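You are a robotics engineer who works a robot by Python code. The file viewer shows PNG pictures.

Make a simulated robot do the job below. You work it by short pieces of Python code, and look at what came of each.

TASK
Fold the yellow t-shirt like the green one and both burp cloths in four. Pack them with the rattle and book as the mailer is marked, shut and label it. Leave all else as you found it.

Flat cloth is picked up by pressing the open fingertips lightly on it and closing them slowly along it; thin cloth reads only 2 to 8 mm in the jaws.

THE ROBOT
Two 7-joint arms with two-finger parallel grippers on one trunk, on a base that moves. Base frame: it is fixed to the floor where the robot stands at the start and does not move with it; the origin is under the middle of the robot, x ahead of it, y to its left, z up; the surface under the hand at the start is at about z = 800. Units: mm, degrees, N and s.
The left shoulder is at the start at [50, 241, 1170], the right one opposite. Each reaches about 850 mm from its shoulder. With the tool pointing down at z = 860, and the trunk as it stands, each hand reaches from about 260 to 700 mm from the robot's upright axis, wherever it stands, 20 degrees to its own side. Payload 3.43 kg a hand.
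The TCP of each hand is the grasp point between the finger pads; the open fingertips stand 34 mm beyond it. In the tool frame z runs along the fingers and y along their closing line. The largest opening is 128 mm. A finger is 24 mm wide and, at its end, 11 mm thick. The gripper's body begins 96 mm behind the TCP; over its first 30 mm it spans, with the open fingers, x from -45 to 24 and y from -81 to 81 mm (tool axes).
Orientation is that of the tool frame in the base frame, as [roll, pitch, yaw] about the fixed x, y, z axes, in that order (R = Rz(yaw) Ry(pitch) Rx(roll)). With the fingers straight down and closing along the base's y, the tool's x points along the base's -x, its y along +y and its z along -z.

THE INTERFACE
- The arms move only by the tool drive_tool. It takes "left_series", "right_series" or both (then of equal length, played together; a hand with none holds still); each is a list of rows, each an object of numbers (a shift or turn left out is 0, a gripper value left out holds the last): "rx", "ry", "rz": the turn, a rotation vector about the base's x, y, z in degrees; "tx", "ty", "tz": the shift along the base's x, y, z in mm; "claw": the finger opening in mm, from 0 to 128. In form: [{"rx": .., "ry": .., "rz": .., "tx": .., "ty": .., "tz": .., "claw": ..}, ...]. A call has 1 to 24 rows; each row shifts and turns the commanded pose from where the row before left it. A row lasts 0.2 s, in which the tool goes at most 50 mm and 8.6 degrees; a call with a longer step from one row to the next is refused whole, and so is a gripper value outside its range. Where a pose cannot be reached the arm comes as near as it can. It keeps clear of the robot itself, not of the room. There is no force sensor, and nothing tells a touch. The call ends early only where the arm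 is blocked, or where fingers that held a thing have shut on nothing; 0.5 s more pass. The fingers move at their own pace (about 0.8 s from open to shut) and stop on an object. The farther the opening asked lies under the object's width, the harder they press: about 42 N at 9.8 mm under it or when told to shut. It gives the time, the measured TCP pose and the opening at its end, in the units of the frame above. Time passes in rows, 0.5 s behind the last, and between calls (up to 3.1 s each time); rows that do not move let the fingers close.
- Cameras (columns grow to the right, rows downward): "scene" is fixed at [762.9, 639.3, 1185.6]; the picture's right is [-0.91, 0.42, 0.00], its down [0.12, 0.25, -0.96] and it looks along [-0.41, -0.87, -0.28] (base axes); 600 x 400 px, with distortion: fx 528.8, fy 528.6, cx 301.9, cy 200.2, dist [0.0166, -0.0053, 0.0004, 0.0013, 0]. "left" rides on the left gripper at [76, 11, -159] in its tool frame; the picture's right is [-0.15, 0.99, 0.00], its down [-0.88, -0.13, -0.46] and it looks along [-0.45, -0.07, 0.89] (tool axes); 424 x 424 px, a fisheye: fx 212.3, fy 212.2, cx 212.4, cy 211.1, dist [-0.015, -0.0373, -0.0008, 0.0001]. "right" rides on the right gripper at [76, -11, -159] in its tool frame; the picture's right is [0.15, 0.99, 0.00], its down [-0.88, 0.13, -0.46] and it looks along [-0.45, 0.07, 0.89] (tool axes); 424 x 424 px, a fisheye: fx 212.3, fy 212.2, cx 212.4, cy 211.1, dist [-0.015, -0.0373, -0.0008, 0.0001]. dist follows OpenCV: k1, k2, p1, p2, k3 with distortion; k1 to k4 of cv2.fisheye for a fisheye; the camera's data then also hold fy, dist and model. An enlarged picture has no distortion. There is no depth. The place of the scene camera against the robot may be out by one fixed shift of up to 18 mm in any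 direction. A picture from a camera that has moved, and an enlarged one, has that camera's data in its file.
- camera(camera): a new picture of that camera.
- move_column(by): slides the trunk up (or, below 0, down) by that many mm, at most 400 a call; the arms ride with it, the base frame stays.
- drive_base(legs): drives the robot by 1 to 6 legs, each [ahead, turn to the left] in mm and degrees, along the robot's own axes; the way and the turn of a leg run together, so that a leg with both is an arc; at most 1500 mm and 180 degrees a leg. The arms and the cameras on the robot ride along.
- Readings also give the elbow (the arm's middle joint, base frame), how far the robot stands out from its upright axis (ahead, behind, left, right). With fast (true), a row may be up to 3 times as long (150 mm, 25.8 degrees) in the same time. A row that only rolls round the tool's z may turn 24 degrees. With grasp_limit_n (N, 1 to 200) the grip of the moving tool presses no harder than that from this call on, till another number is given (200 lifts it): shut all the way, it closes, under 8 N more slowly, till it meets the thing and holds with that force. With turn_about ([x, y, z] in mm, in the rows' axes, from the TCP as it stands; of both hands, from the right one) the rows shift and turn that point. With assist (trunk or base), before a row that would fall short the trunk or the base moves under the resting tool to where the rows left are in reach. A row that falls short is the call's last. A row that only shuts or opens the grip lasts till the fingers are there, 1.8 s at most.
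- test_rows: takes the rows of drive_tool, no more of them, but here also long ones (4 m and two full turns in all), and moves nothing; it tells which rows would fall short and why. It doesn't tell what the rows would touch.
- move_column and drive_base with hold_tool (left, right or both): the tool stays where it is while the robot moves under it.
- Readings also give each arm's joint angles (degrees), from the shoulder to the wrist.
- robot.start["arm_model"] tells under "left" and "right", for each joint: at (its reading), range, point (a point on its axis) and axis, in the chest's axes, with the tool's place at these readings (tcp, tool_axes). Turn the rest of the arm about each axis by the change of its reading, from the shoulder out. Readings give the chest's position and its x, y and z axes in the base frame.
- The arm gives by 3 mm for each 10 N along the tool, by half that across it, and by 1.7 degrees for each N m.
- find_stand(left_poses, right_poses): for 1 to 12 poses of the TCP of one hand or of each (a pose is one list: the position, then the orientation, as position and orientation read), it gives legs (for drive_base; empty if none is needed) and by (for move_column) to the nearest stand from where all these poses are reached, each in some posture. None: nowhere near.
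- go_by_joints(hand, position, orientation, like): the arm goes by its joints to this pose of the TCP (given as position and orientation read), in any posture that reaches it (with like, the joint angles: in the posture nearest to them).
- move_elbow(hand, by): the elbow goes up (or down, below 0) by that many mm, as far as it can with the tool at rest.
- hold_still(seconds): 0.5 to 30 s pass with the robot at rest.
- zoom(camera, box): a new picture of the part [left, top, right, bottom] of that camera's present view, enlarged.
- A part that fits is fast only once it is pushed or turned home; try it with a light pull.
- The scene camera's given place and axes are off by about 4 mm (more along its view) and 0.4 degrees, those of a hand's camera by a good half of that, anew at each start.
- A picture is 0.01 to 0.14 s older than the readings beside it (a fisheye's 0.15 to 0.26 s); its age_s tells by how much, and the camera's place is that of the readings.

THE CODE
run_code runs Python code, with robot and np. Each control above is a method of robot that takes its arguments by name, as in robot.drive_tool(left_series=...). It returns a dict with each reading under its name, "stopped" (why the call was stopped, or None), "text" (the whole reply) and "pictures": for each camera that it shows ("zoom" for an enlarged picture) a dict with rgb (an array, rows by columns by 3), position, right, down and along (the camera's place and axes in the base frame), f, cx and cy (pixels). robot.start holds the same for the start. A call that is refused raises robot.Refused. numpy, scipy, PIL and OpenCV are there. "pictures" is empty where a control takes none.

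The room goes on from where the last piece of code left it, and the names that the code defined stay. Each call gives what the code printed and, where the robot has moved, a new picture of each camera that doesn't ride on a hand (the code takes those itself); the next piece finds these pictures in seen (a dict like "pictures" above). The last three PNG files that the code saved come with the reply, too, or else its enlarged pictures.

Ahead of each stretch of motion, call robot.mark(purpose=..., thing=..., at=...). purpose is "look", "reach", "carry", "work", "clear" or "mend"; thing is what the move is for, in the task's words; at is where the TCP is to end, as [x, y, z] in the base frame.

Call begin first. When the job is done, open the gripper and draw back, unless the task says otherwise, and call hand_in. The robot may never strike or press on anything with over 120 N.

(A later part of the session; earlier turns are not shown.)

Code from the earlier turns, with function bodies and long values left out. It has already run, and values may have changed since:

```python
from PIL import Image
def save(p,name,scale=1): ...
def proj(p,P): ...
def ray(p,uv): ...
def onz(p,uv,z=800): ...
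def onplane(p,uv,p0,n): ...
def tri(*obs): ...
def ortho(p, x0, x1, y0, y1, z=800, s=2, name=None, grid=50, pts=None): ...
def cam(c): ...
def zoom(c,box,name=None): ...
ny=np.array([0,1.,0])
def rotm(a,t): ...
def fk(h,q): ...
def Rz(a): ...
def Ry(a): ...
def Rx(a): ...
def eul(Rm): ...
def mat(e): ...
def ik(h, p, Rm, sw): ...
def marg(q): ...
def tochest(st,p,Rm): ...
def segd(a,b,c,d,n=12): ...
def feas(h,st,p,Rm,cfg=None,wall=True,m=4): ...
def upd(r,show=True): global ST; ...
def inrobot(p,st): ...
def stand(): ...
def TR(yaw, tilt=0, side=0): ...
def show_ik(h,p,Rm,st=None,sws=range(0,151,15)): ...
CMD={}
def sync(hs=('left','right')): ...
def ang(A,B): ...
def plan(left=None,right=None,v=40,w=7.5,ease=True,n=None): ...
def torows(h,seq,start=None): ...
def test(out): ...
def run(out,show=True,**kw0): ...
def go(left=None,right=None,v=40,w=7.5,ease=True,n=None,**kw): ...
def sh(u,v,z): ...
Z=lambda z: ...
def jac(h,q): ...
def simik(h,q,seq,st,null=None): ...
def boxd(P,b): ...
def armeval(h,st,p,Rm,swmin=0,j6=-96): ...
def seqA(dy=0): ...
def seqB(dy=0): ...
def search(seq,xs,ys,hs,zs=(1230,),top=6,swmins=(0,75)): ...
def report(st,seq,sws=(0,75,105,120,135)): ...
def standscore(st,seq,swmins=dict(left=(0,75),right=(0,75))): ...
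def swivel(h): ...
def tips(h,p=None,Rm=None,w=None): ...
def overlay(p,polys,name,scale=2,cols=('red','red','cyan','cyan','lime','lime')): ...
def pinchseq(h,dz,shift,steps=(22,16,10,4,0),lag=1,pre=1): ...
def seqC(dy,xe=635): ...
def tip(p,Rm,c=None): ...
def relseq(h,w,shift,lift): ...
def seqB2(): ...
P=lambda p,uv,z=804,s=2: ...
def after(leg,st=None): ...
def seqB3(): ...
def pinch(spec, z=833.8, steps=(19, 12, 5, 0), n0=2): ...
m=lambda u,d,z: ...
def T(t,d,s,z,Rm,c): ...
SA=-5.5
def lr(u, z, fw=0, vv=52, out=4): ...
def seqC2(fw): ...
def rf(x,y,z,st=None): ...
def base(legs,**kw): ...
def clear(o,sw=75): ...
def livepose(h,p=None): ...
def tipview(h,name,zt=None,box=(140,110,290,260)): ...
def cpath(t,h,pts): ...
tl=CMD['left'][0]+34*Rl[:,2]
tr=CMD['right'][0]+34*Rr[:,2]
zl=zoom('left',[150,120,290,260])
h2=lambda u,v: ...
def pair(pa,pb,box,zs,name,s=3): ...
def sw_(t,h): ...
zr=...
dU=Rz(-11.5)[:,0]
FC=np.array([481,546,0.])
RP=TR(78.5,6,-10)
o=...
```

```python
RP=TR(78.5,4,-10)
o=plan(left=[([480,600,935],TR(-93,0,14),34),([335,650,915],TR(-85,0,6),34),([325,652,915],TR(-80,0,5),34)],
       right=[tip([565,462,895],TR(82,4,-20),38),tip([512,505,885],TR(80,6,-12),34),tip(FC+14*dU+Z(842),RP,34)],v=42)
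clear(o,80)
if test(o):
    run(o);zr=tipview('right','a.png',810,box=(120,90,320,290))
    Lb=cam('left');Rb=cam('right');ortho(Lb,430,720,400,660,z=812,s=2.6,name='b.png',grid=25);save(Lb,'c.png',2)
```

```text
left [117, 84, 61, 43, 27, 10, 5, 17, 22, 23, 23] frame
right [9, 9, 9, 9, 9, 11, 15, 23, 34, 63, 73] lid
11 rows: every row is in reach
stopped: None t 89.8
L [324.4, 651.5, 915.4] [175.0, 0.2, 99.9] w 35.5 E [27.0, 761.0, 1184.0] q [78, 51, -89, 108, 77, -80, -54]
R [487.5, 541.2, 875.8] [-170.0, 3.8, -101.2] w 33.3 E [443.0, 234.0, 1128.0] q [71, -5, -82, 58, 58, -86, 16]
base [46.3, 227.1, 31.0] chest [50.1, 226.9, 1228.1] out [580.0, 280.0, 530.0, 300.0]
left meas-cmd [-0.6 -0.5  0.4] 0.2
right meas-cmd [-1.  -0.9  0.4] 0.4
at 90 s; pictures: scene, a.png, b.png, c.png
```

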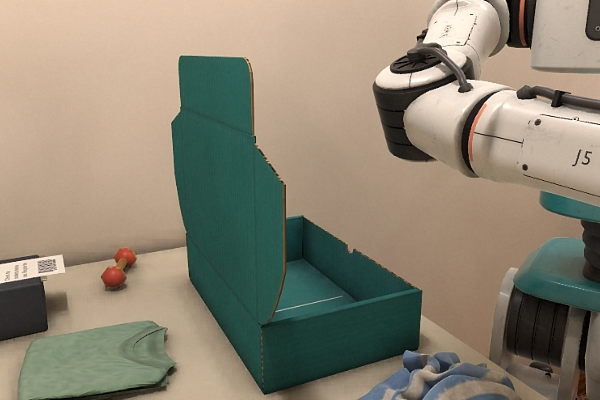

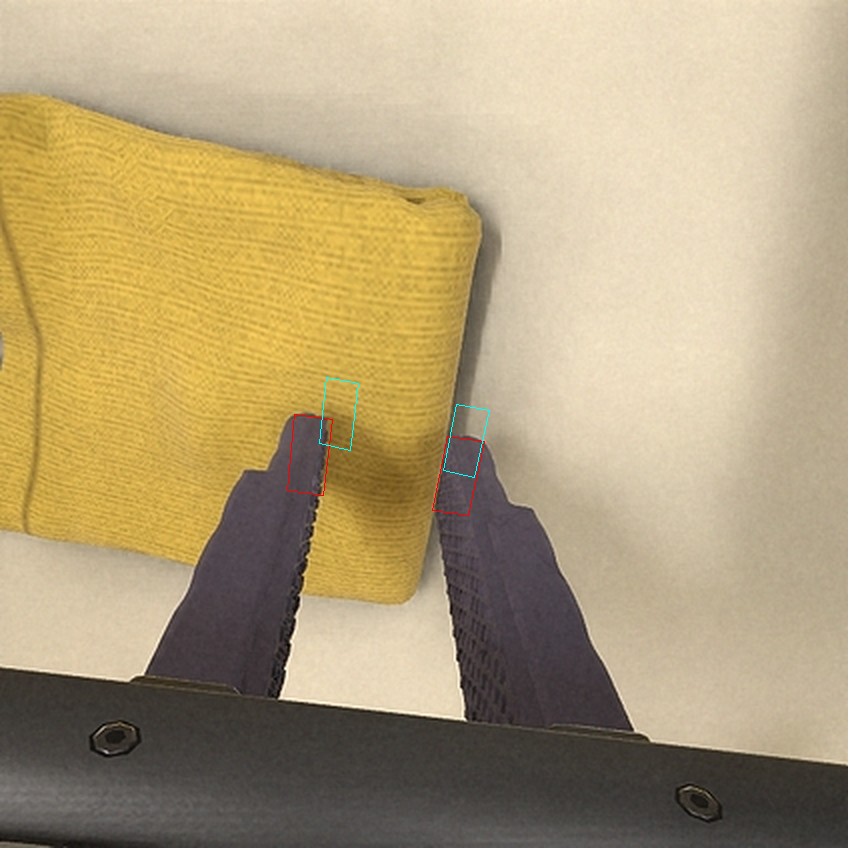

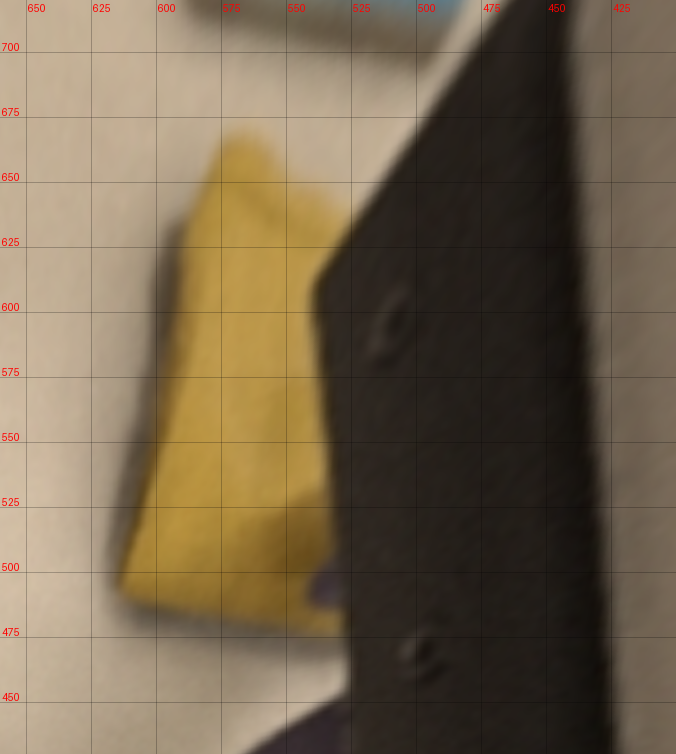

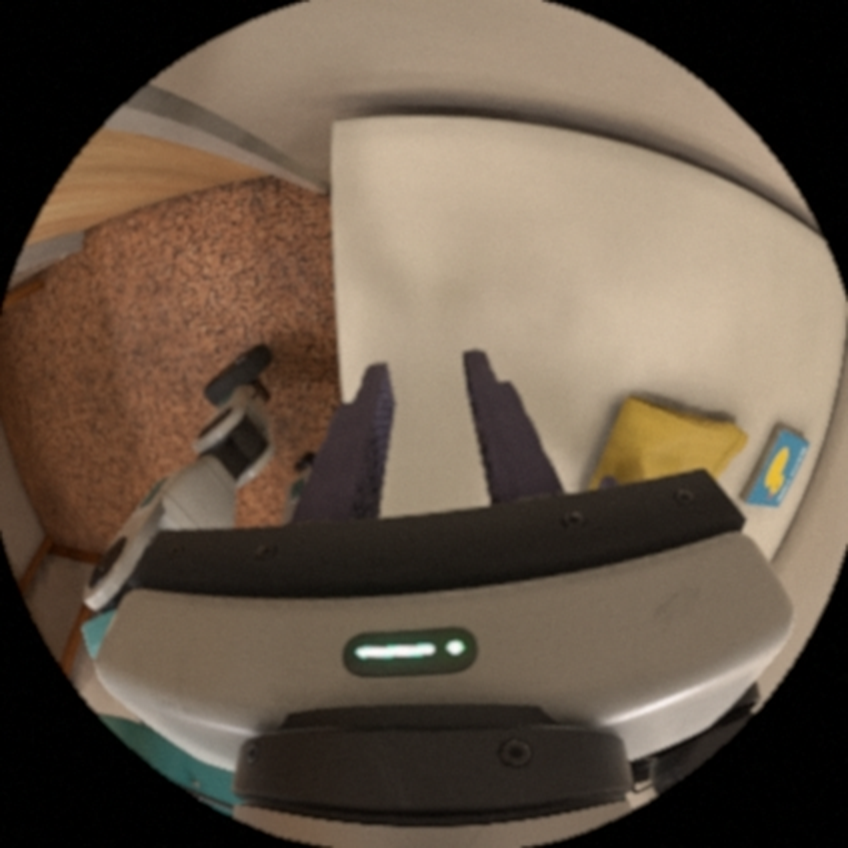

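```python
RP=TR(78.5,4,-4)
t0=CMD['right'][0]+34*CMD['right'][1][:,2]
c=t0*[1,1,0]-6.5*dU
seq=[tip(c+Z(826),TR(78.5,4,-7),27),tip(c+Z(810),RP,27),tip(c+Z(806),RP,27)]
for i,w_ in enumerate((20,13,6,0,0,0)): seq.append(tip(c+Z(806)+dU*min(i,3)*1.7,RP,w_))
o={'right':seq}
if test(o):
    run(o);zr=tipview('right','a.png',None,box=(140,110,300,270))
```

```text
9 rows: every row is in reach
stopped: None t 92.6
L [324.3, 651.5, 915.5] [175.0, 0.2, 99.9] w 35.5 E [27.0, 761.0, 1184.0] q [78, 51, -89, 108, 77, -80, -54]
R [489.2, 541.6, 841.8] [-176.1, 4.2, -101.5] w 3.2 E [438.0, 231.0, 1112.0] q [67, -5, -80, 52, 60, -81, 9]
base [46.3, 227.2, 31.0] chest [49.7, 226.8, 1228.1] out [590.0, 280.0, 530.0, 300.0]
right meas-cmd [-1.4 -0.   2. ] 0.2
at 93 s; pictures: scene, a.png
```

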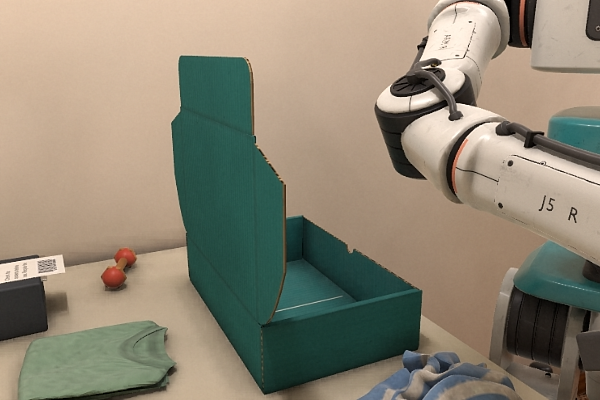

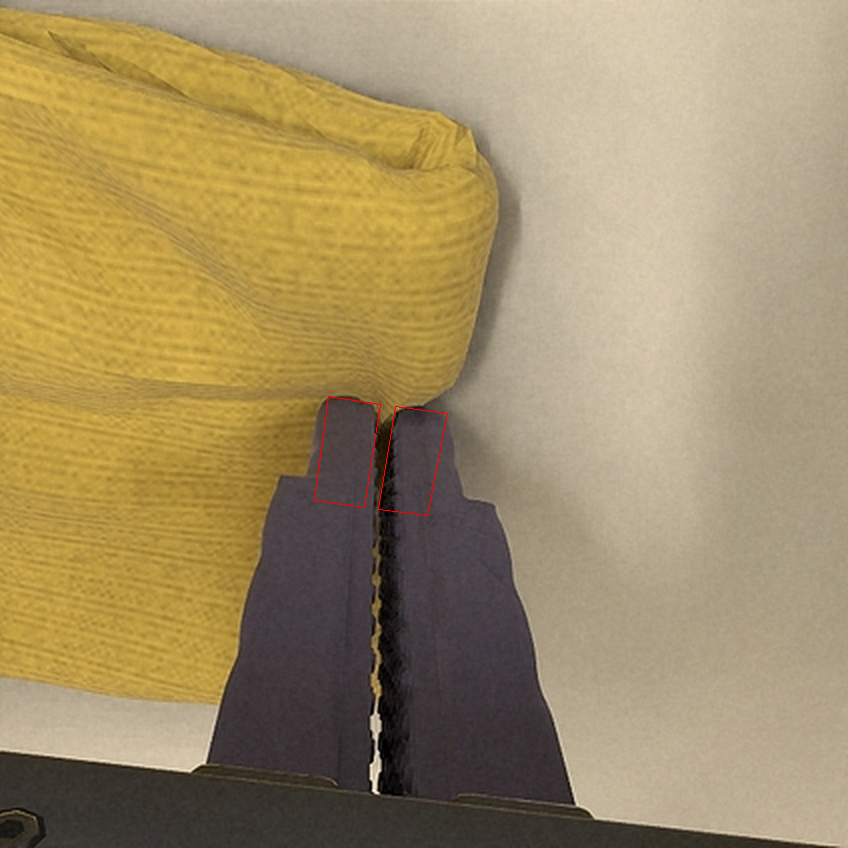

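```python
robot.mark(purpose='carry',thing='yellow t-shirt',at=[530,47,850])
o=plan(right=[tip([492,540,850],RP),tip([488,525,930],TR(80,4,-4)),tip([455,470,1005],TR(86,4,-6)),tip([400,400,1030],TR(95,4,-6))],v=[20,28,34,36])
clear(o,78)
print([armeval('right',stand(),p,Rm,75)['E'].round().tolist() for p,Rm,c in o['right'][::2]])
test(o)
```

```text
right [71, 69, 68, 64, 55, 46, 34, 28, 34, 33, 34, 34] lid
[[443.0, 232.0, 1125.0], [455.0, 225.0, 1141.0], [469.0, 215.0, 1164.0], [487.0, 196.0, 1200.0], [504.0, 161.0, 1252.0], [515.0, 125.0, 1263.0]]
12 rows: every row is in reach
at 93 s; pictures: scene
```

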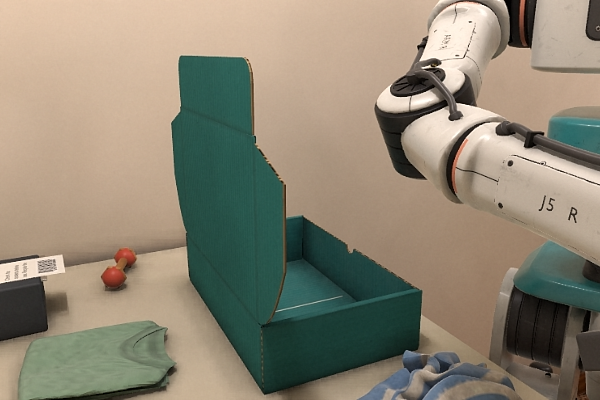

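```python
o=plan(right=[tip([492,540,850],RP),tip([482,528,930],TR(80,4,-4)),tip([425,490,1030],TR(92,4,-6))],v=[20,28,34])
clear(o,70)
if test(o):
    run(o);Lb=cam('left');Rb=cam('right');save(Lb,'a.png',2);save(Rb,'b.png',2)
```

```text
right [70, 66, 64, 62, 63, 52, 44, 44, 54, 57] lid
10 rows: every row is in reach
stopped: None t 98.9
L [324.6, 651.5, 915.6] [175.0, 0.2, 99.9] w 35.5 E [27.0, 761.0, 1184.0] q [78, 51, -89, 108, 77, -80, -54]
R [420.8, 486.9, 1064.6] [-174.1, 4.0, -88.0] w 3.2 E [491.0, 193.0, 1229.0] q [89, 6, -76, 88, 82, -102, 19]
base [46.3, 227.2, 31.0] chest [50.1, 226.9, 1228.6] out [520.0, 280.0, 530.0, 320.0]
right meas-cmd [-0.7 -0.6  0.9] 0.1
at 99 s; pictures: scene, a.png, b.png
```

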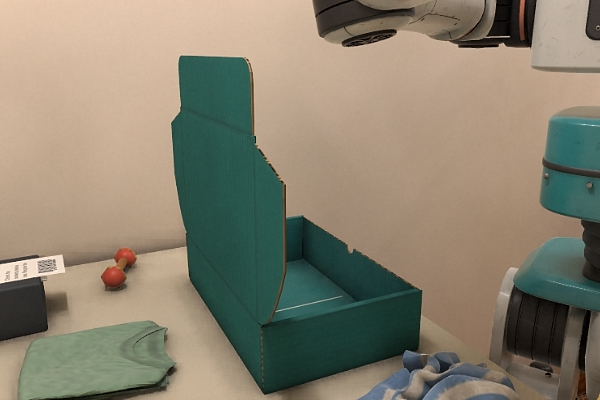

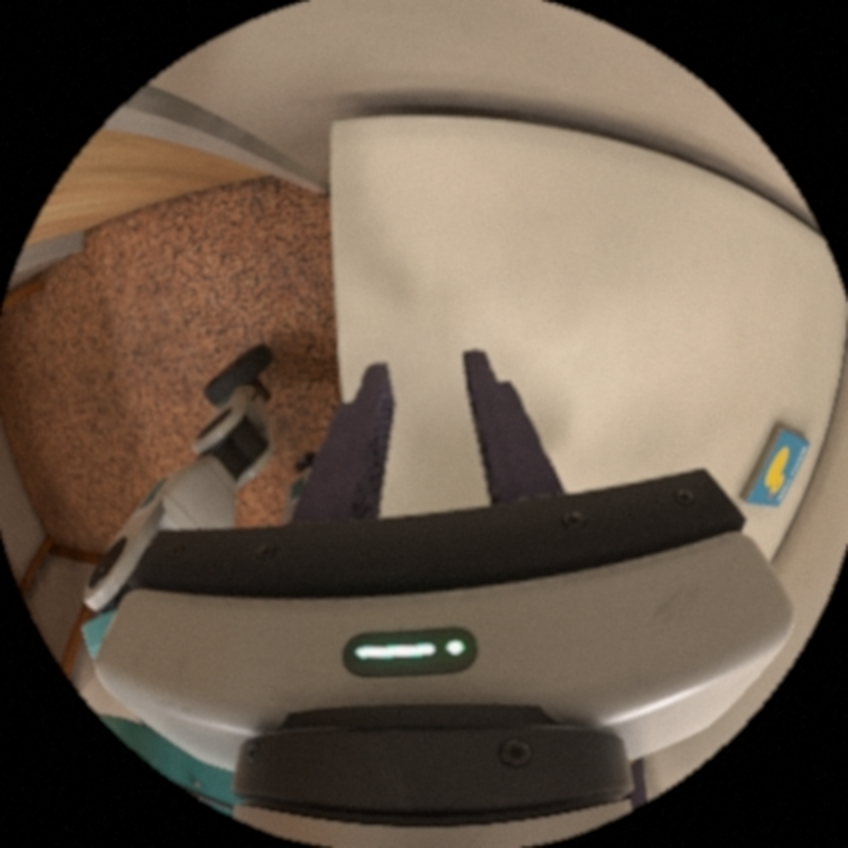

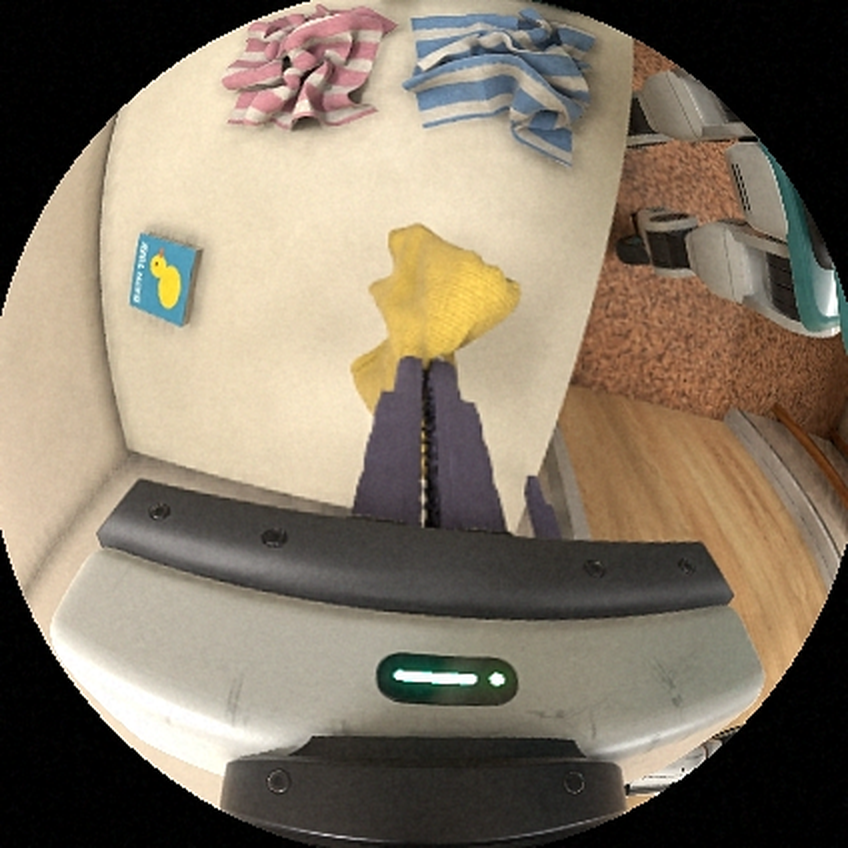

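```python
zr=zoom('right',[160,95,280,215]);save(zr,'a.png',2)
base([[-80,0],[0,-9]])
Lb=cam('left');save(Lb,'b.png',2)
zs=zoom('scene',[400,150,600,400]);save(zs,'c.png',2)
```

```text
stopped: None t 104.1
L [318.2, 563.7, 915.7] [175.0, 0.2, 91.0] w 35.5 E [42.0, 718.0, 1184.0] q [78, 51, -89, 108, 77, -80, -54]
R [388.4, 386.3, 1064.4] [-174.1, 4.0, -96.8] w 3.2 E [413.0, 85.0, 1229.0] q [89, 6, -76, 88, 82, -102, 19]
base [-15.2, 189.3, 22.0] chest [-18.0, 186.7, 1228.6] out [510.0, 280.0, 530.0, 310.0]
at 105 s; pictures: scene, a.png, b.png, c.png
```

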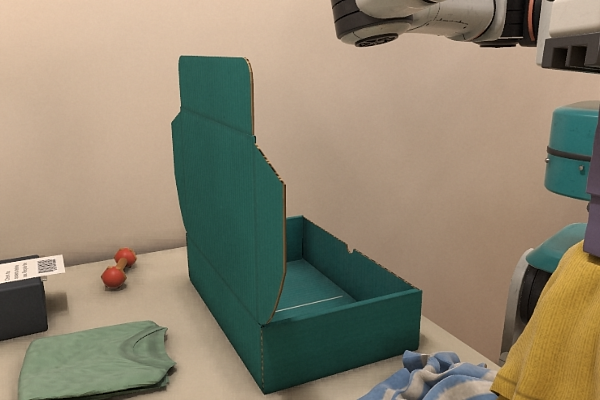

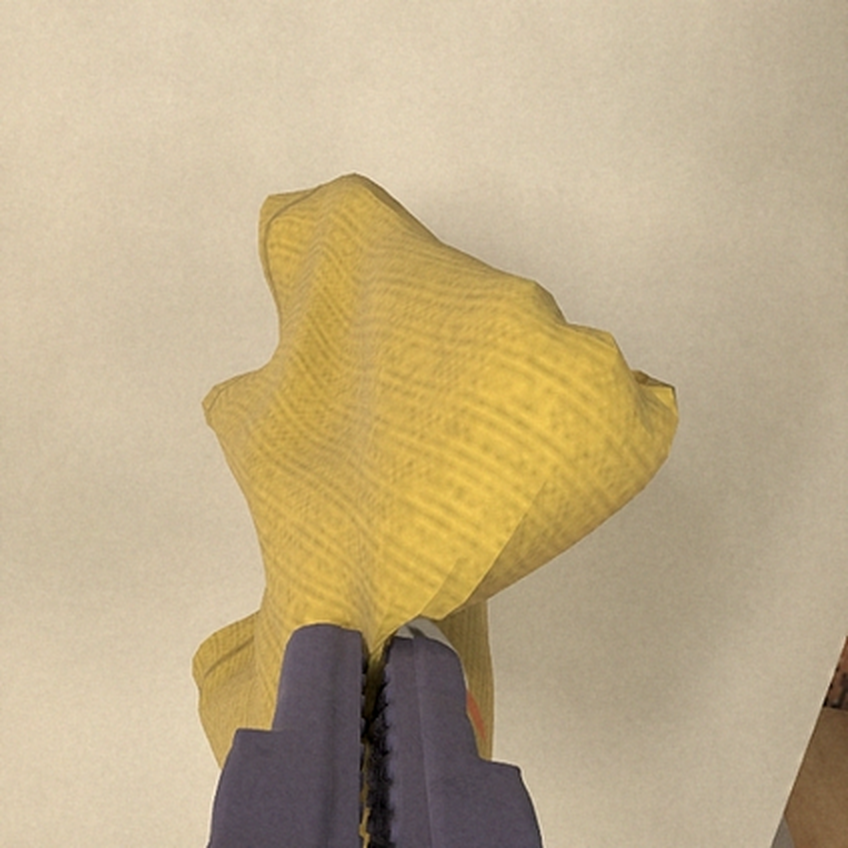

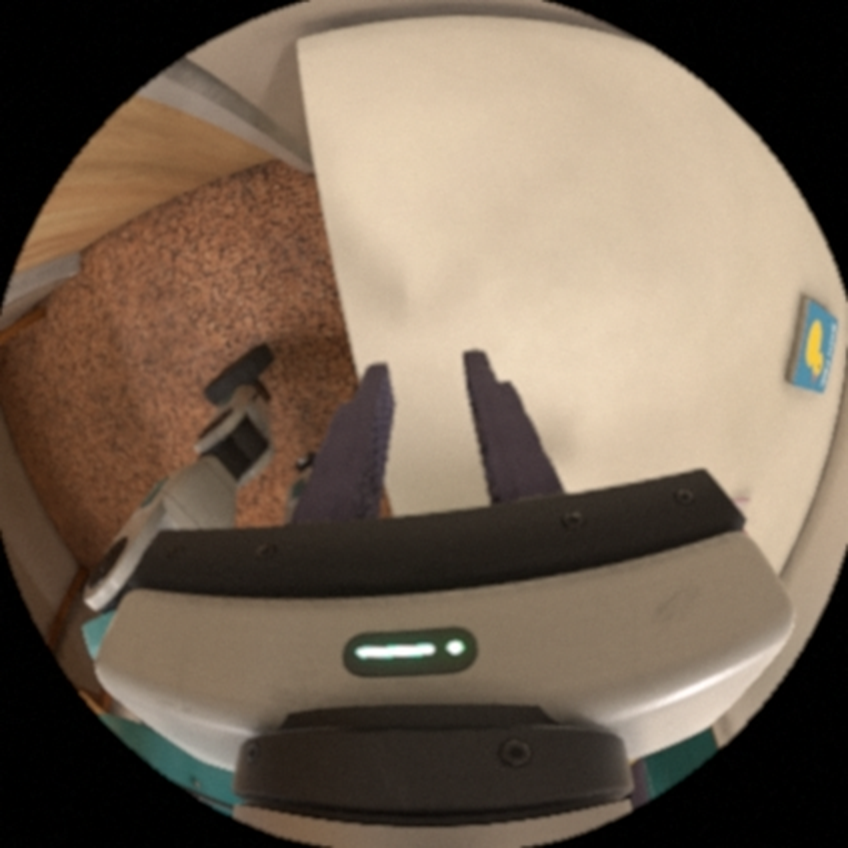

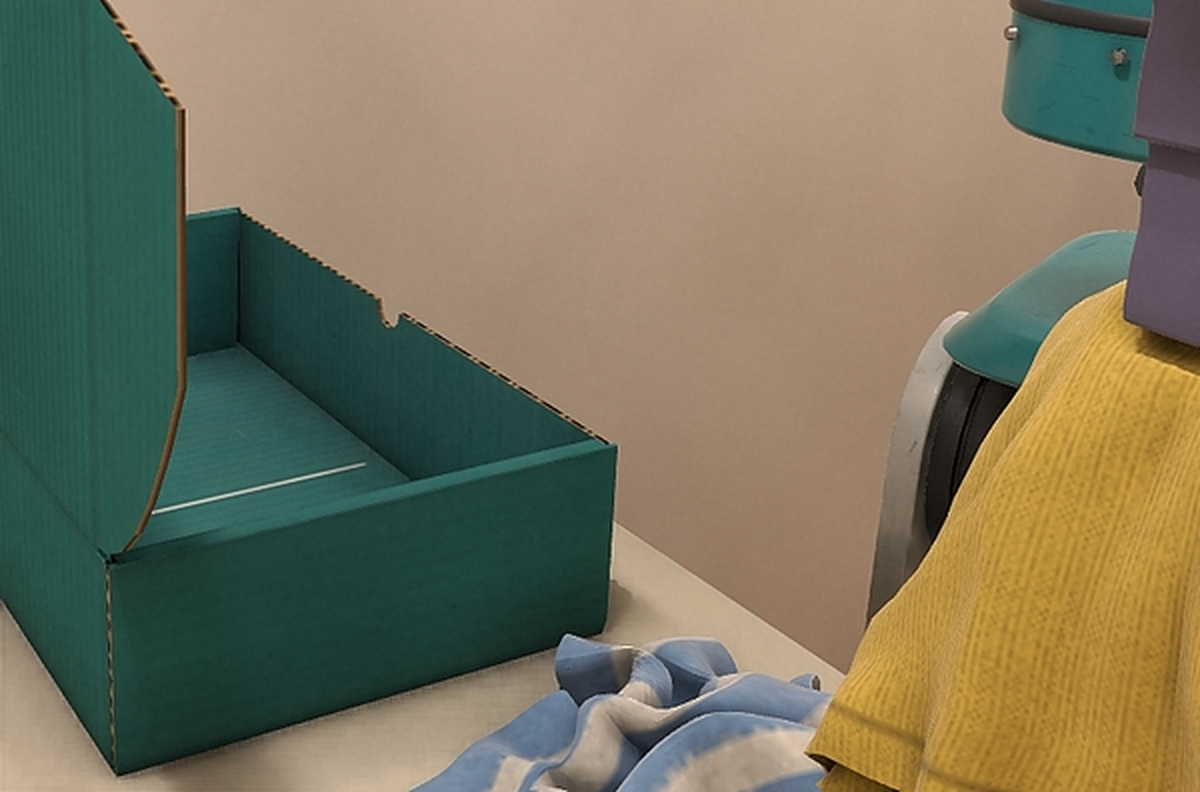

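```python
print(onplane(seen['scene'],(492,390),[0,380,0],ny).round(),onplane(seen['scene'],(492,390),[0,330,0],ny).round())
s=after((0,-12));print(s)
for p,R_ in [((400,300,1065),TR(90,0,0)),((310,170,1068),TR(92,0,5)),((295,44,1050),TR(92,0,8)),((330,44,1020),TR(92,0,5)),((400,44,985),TR(92,0,-8)),((450,44,935),TR(92,0,-18)),((495,44,875),TR(92,0,-27)),((550,44,820),TR(92,0,-32))]:
    e=armeval('right',s,*tip(p,R_)[:2],0,j6=-100);print(p,None if e is None else (e['sw'],round(e['cl']),e['k'],e['q'].round(),e['E'].round()))
```

```text
[480. 380. 930.] [426. 330. 881.]
(np.float64(-18.0), np.float64(186.7), np.float64(10.148265492731703), 1228.6)
(400, 300, 1065) (np.int64(90), 156, 'lid', array([100.,   5., -83.,  83.,  99., -99.,  -1.]), array([ 376.,    5., 1283.]))
(310, 170, 1068) (np.int64(90), 164, 'lid', array([101.,  29., -80., 117., 111., -98.,   9.]), array([ 368., -123., 1285.]))
(295, 44, 1050) (np.int64(90), 89, 'rwall', array([104.,  56., -85., 131., 115., -97.,  -4.]), array([ 299., -251., 1276.]))
(330, 44, 1020) (np.int64(85), 92, 'rwall', array([  92.,   55.,  -79.,  129.,  104., -100.,   -7.]), array([ 306., -248., 1238.]))
(400, 44, 985) (np.int64(80), 93, 'rwall', array([  78.,   55.,  -72.,  128.,   82., -100.,  -11.]), array([ 305., -247., 1195.]))
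(450, 44, 935) (np.int64(70), 100, 'rwall', array([  55.,   52.,  -58.,  127.,   57., -100.,  -18.]), array([ 287., -240., 1119.]))
(495, 44, 875) (np.int64(45), 149, 'rwall', array([ 23.,  36., -33., 122.,  25., -99., -40.]), array([ 219., -191.,  998.]))
(550, 44, 820) (np.int64(10), 116, 'lid', array([ 10.,   7., -10., 109.,  -1., -87., -71.]), array([152., -65., 929.]))
at 105 s; pictures: none, as the robot has not moved
```

```python
o=plan(right=[tip([360,350,1064],TR(92,2,0)),tip([308,240,1068],TR(104,0,5))],v=34)
clear(o,0)
if test(o):
    run(o);base([[0,-12]])
    o=plan(right=[tip([296,100,1064],TR(92,0,7)),tip([298,44,1045],TR(92,0,8))],v=30)
    if test(o):
        run(o);Rb=cam('right');save(Rb,'a.png',2);zs=zoom('scene',[360,130,560,370]);save(zs,'b.png',2)
        ortho(Rb,320,640,-240,180,z=802,s=2.4,name='c.png',grid=25)
```

```text
right [117, 132, 132, 131, 130, 131, 132] lid
7 rows: every row is in reach
stopped: None t 109.8
L [318.5, 563.5, 915.5] [175.0, 0.2, 91.0] w 35.5 E [42.0, 718.0, 1184.0] q [78, 51, -89, 108, 77, -80, -54]
R [310.8, 240.1, 1101.3] [175.1, -0.1, -76.3] w 3.2 E [426.0, -33.0, 1274.0] q [99, 28, -78, 117, 109, -100, 10]
base [-15.2, 189.3, 22.0] chest [-17.5, 186.4, 1228.1] out [520.0, 280.0, 530.0, 430.0]
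right meas-cmd [-0.1 -0.6 -0.6] 0.3
stopped: None t 111.1
L [389.4, 485.8, 915.6] [175.0, 0.2, 79.0] w 35.5 E [151.0, 694.0, 1184.0] q [78, 51, -89, 108, 77, -80, -54]
R [315.3, 171.4, 1101.9] [175.1, -0.2, -87.7] w 3.2 E [371.0, -120.0, 1274.0] q [99, 28, -78, 116, 109, -100, 10]
base [-16.9, 188.6, 10.1] chest [-17.6, 186.9, 1228.1] out [510.0, 280.0, 530.0, 430.0]
6 rows: every row is in reach
stopped: None t 112.8
L [389.6, 485.3, 915.7] [175.0, 0.2, 79.0] w 35.5 E [151.0, 694.0, 1184.0] q [78, 51, -89, 108, 77, -80, -54]
R [302.4, 43.2, 1078.6] [172.0, 0.0, -88.3] w 3.2 E [308.0, -247.0, 1242.0] q [92, 55, -74, 131, 112, -103, -2]
base [-16.9, 188.5, 10.1] chest [-17.5, 186.3, 1228.1] out [510.0, 280.0, 530.0, 550.0]
right meas-cmd [-0.3 -1.  -0.1] 0.3
at 113 s; pictures: scene, a.png, b.png, c.png
```

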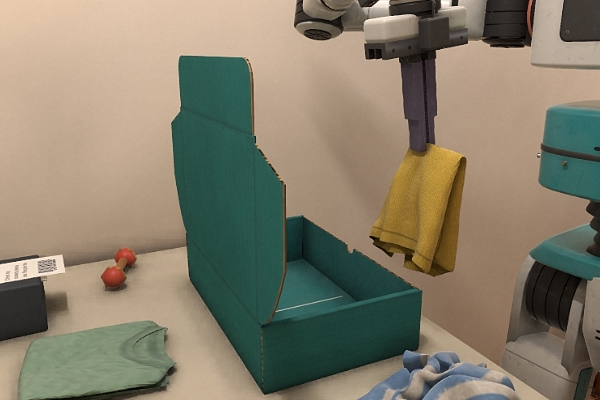

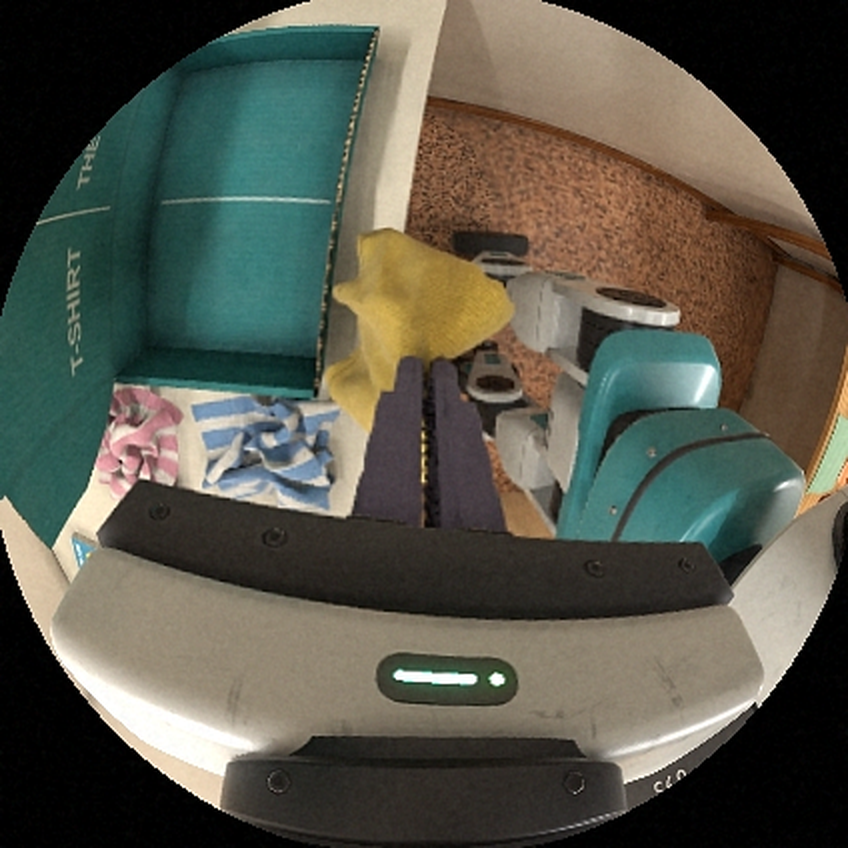

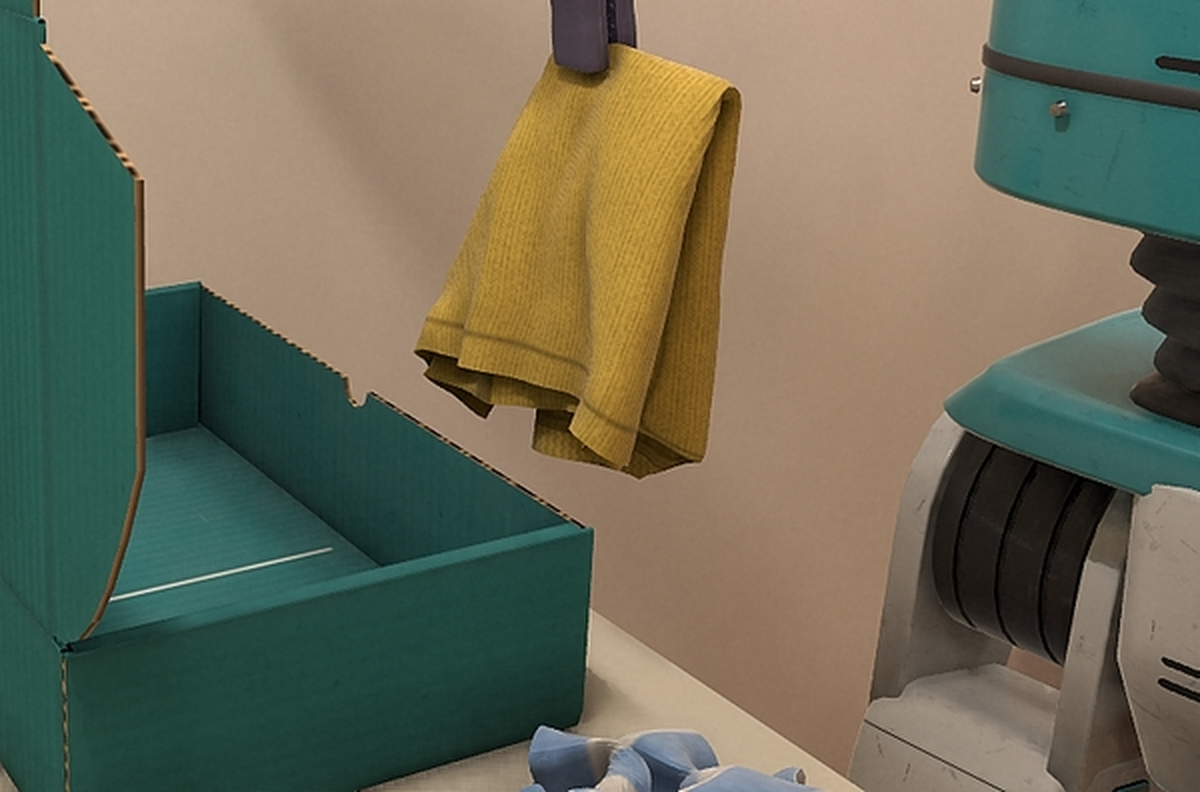

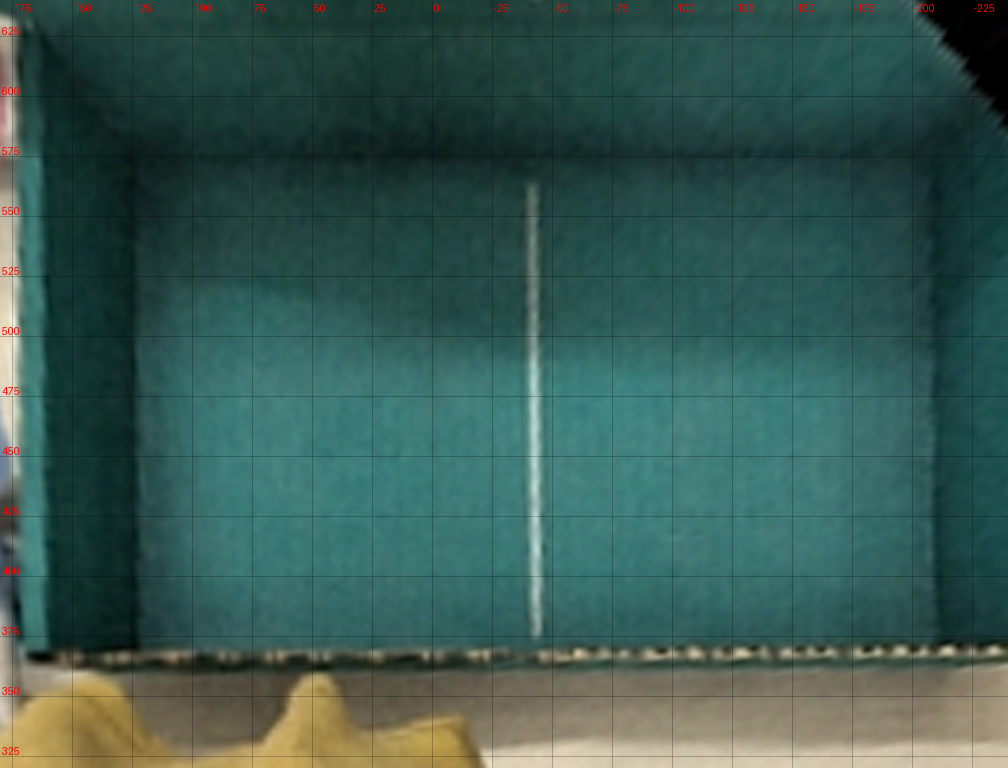

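```python
YS=42
o=plan(right=[tip([310,YS,1003],TR(91,0,6)),tip([355,YS,985],TR(91,0,0)),tip([410,YS,958],TR(91,0,-10)),tip([457,YS,915],TR(91,0,-19)),tip([497,YS,868],TR(91,0,-27)),tip([522,YS,840],TR(91,0,-31))],v=26)
clear(o,0)
if test(o):
    run(o);Rb=cam('right');save(Rb,'a.png',2);zs=zoom('scene',[270,180,450,350]);save(zs,'b.png',2)
```

```text
right [87, 85, 85, 86, 88, 88, 90, 90, 94, 106, 125, 143, 140] rwall
13 rows: every row is in reach
stopped: None t 118.1
L [389.6, 485.2, 915.7] [175.0, 0.2, 79.0] w 35.5 E [151.0, 694.0, 1185.0] q [78, 51, -89, 108, 77, -80, -54]
R [504.5, 40.7, 868.6] [-149.2, 0.0, -89.0] w 3.2 E [301.0, -240.0, 1150.0] q [68, 53, -95, 116, 36, -71, -5]
base [-16.9, 188.5, 10.1] chest [-17.6, 186.3, 1229.0] out [520.0, 280.0, 530.0, 540.0]
right meas-cmd [ 0.  -1.  -0.5] 0.2
at 118 s; pictures: scene, a.png, b.png
```

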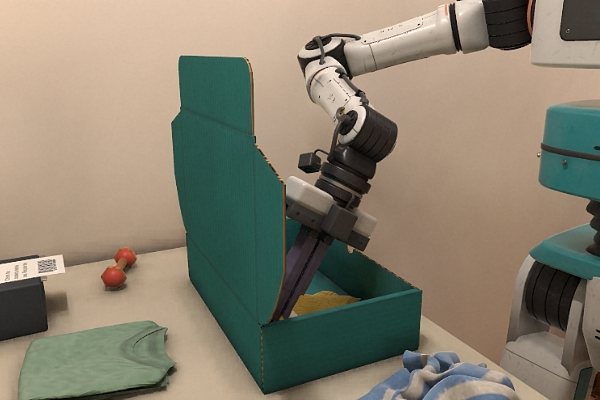

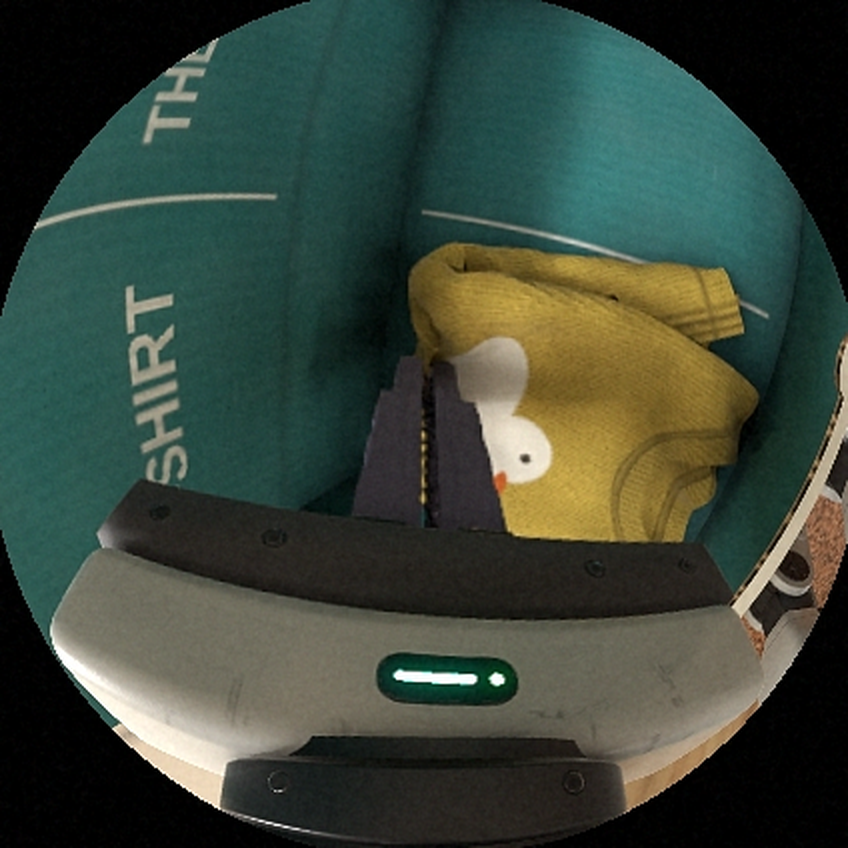

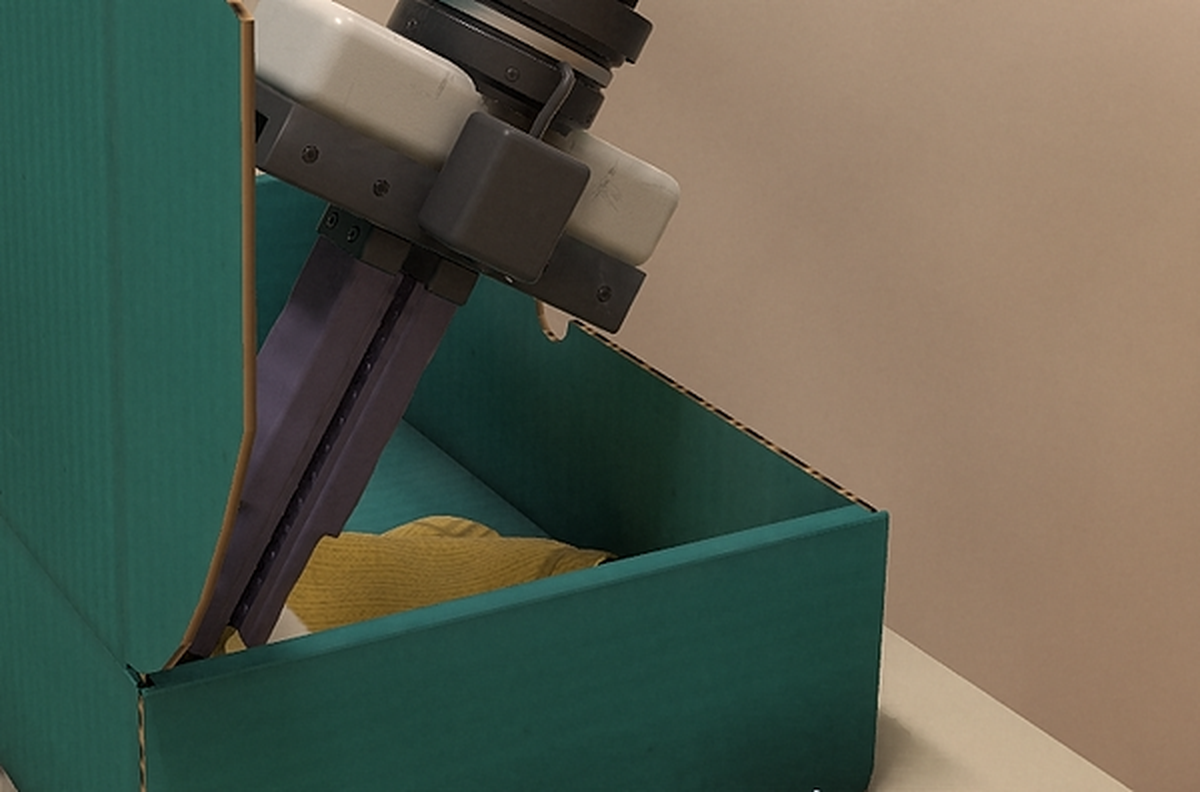

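```python
ortho(Rb,340,600,-100,160,z=812,s=3.5,name='a.png',grid=25)
zr=zoom('right',[230,100,400,280]);save(zr,'b.png',2)
Lb=cam('left');save(Lb,'c.png',2)
```

```text
at 118 s; pictures: a.png, b.png, c.png
```

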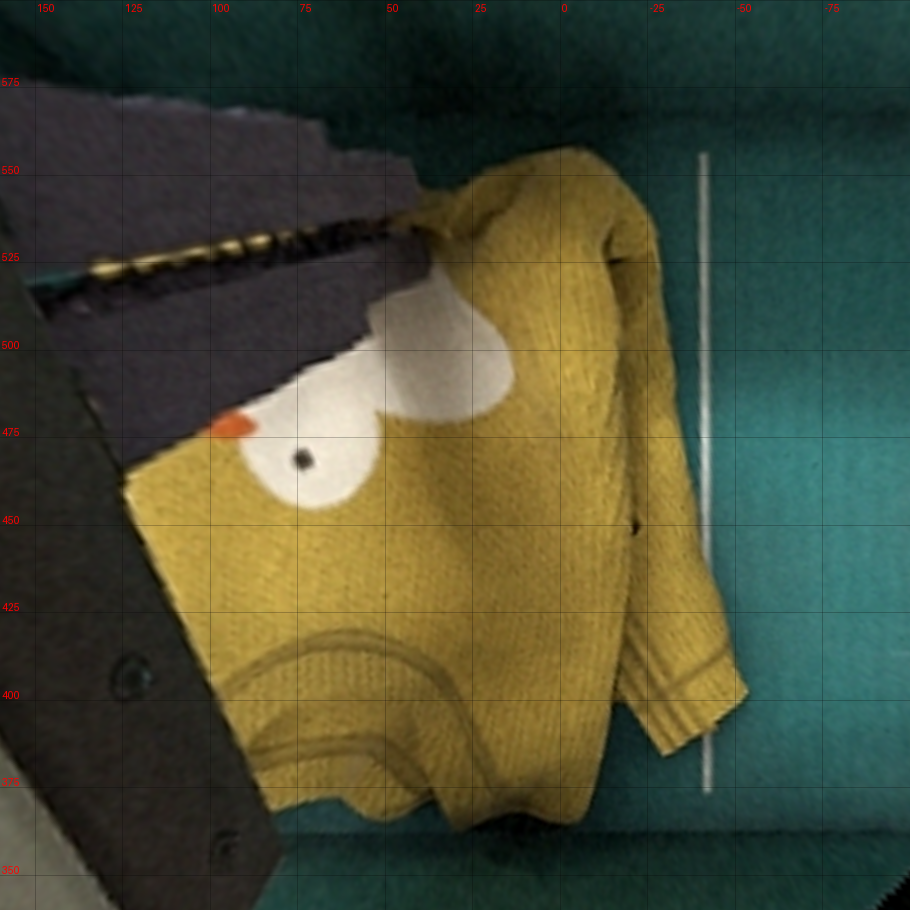

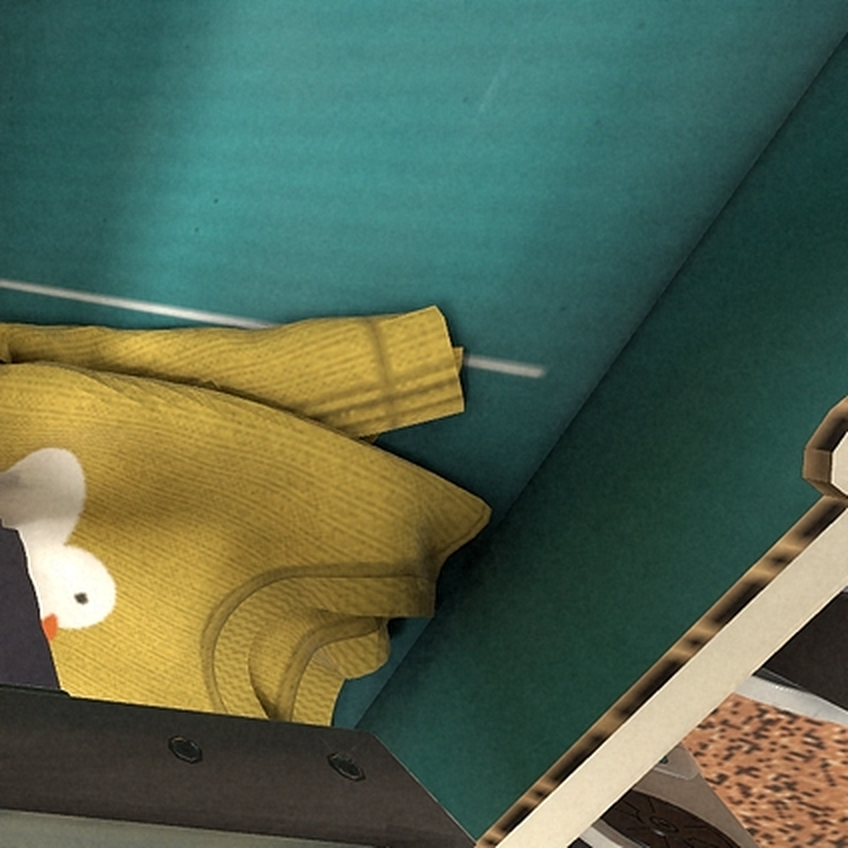

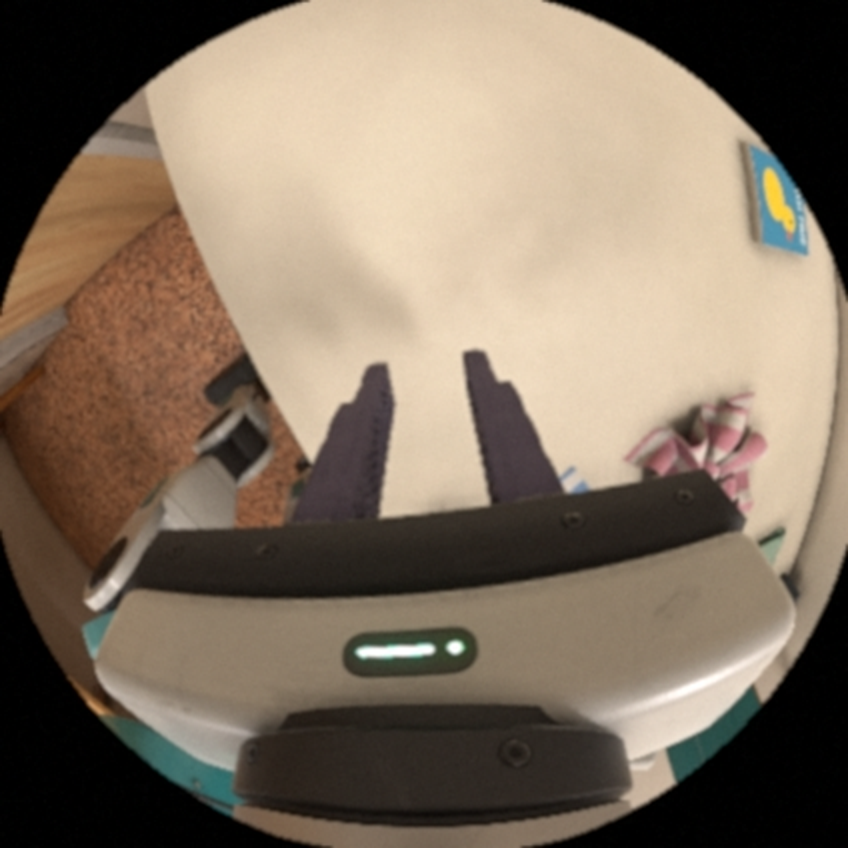

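```python
Rr=TR(91,0,-31)
o=plan(right=[tip([533,42,828],Rr),tip([538,42,821],Rr)],v=12,ease=False)
run(o,show=False)
robot.mark(purpose='clear',thing='yellow t-shirt',at=[470,60,960])
seq=[tip([538,42,822],Rr,24),tip([538,42,825],Rr,24),tip([536,42,832],Rr,24),tip([528,42,852],TR(91,0,-29),24),tip([510,46,882],TR(91,0,-23),24),tip([490,54,908],TR(91,0,-16),24),tip([475,62,925],TR(91,0,-9),24),tip([468,66,930],TR(91,0,-4),24)]
o={'right':seq}
if test(o):
    run(o);Rb=cam('right');save(Rb,'a.png',2);ortho(Rb,340,600,-100,160,z=815,s=3.5,name='b.png',grid=25);zs=zoom('scene',[270,180,450,350]);save(zs,'c.png',2)
```

```text
8 rows: every row is in reach
stopped: None t 121.4
L [389.6, 485.2, 915.8] [175.0, 0.2, 79.0] w 35.5 E [151.0, 694.0, 1184.0] q [78, 51, -89, 108, 77, -80, -54]
R [465.3, 66.3, 964.9] [-176.0, 0.0, -88.9] w 24.0 E [333.0, -211.0, 1198.0] q [82, 47, -85, 108, 81, -89, -20]
base [-16.9, 188.5, 10.1] chest [-17.6, 186.4, 1228.7] out [520.0, 280.0, 530.0, 520.0]
right meas-cmd [-0.3  0.3  1. ] 0.1
at 121 s; pictures: scene, a.png, b.png, c.png
```

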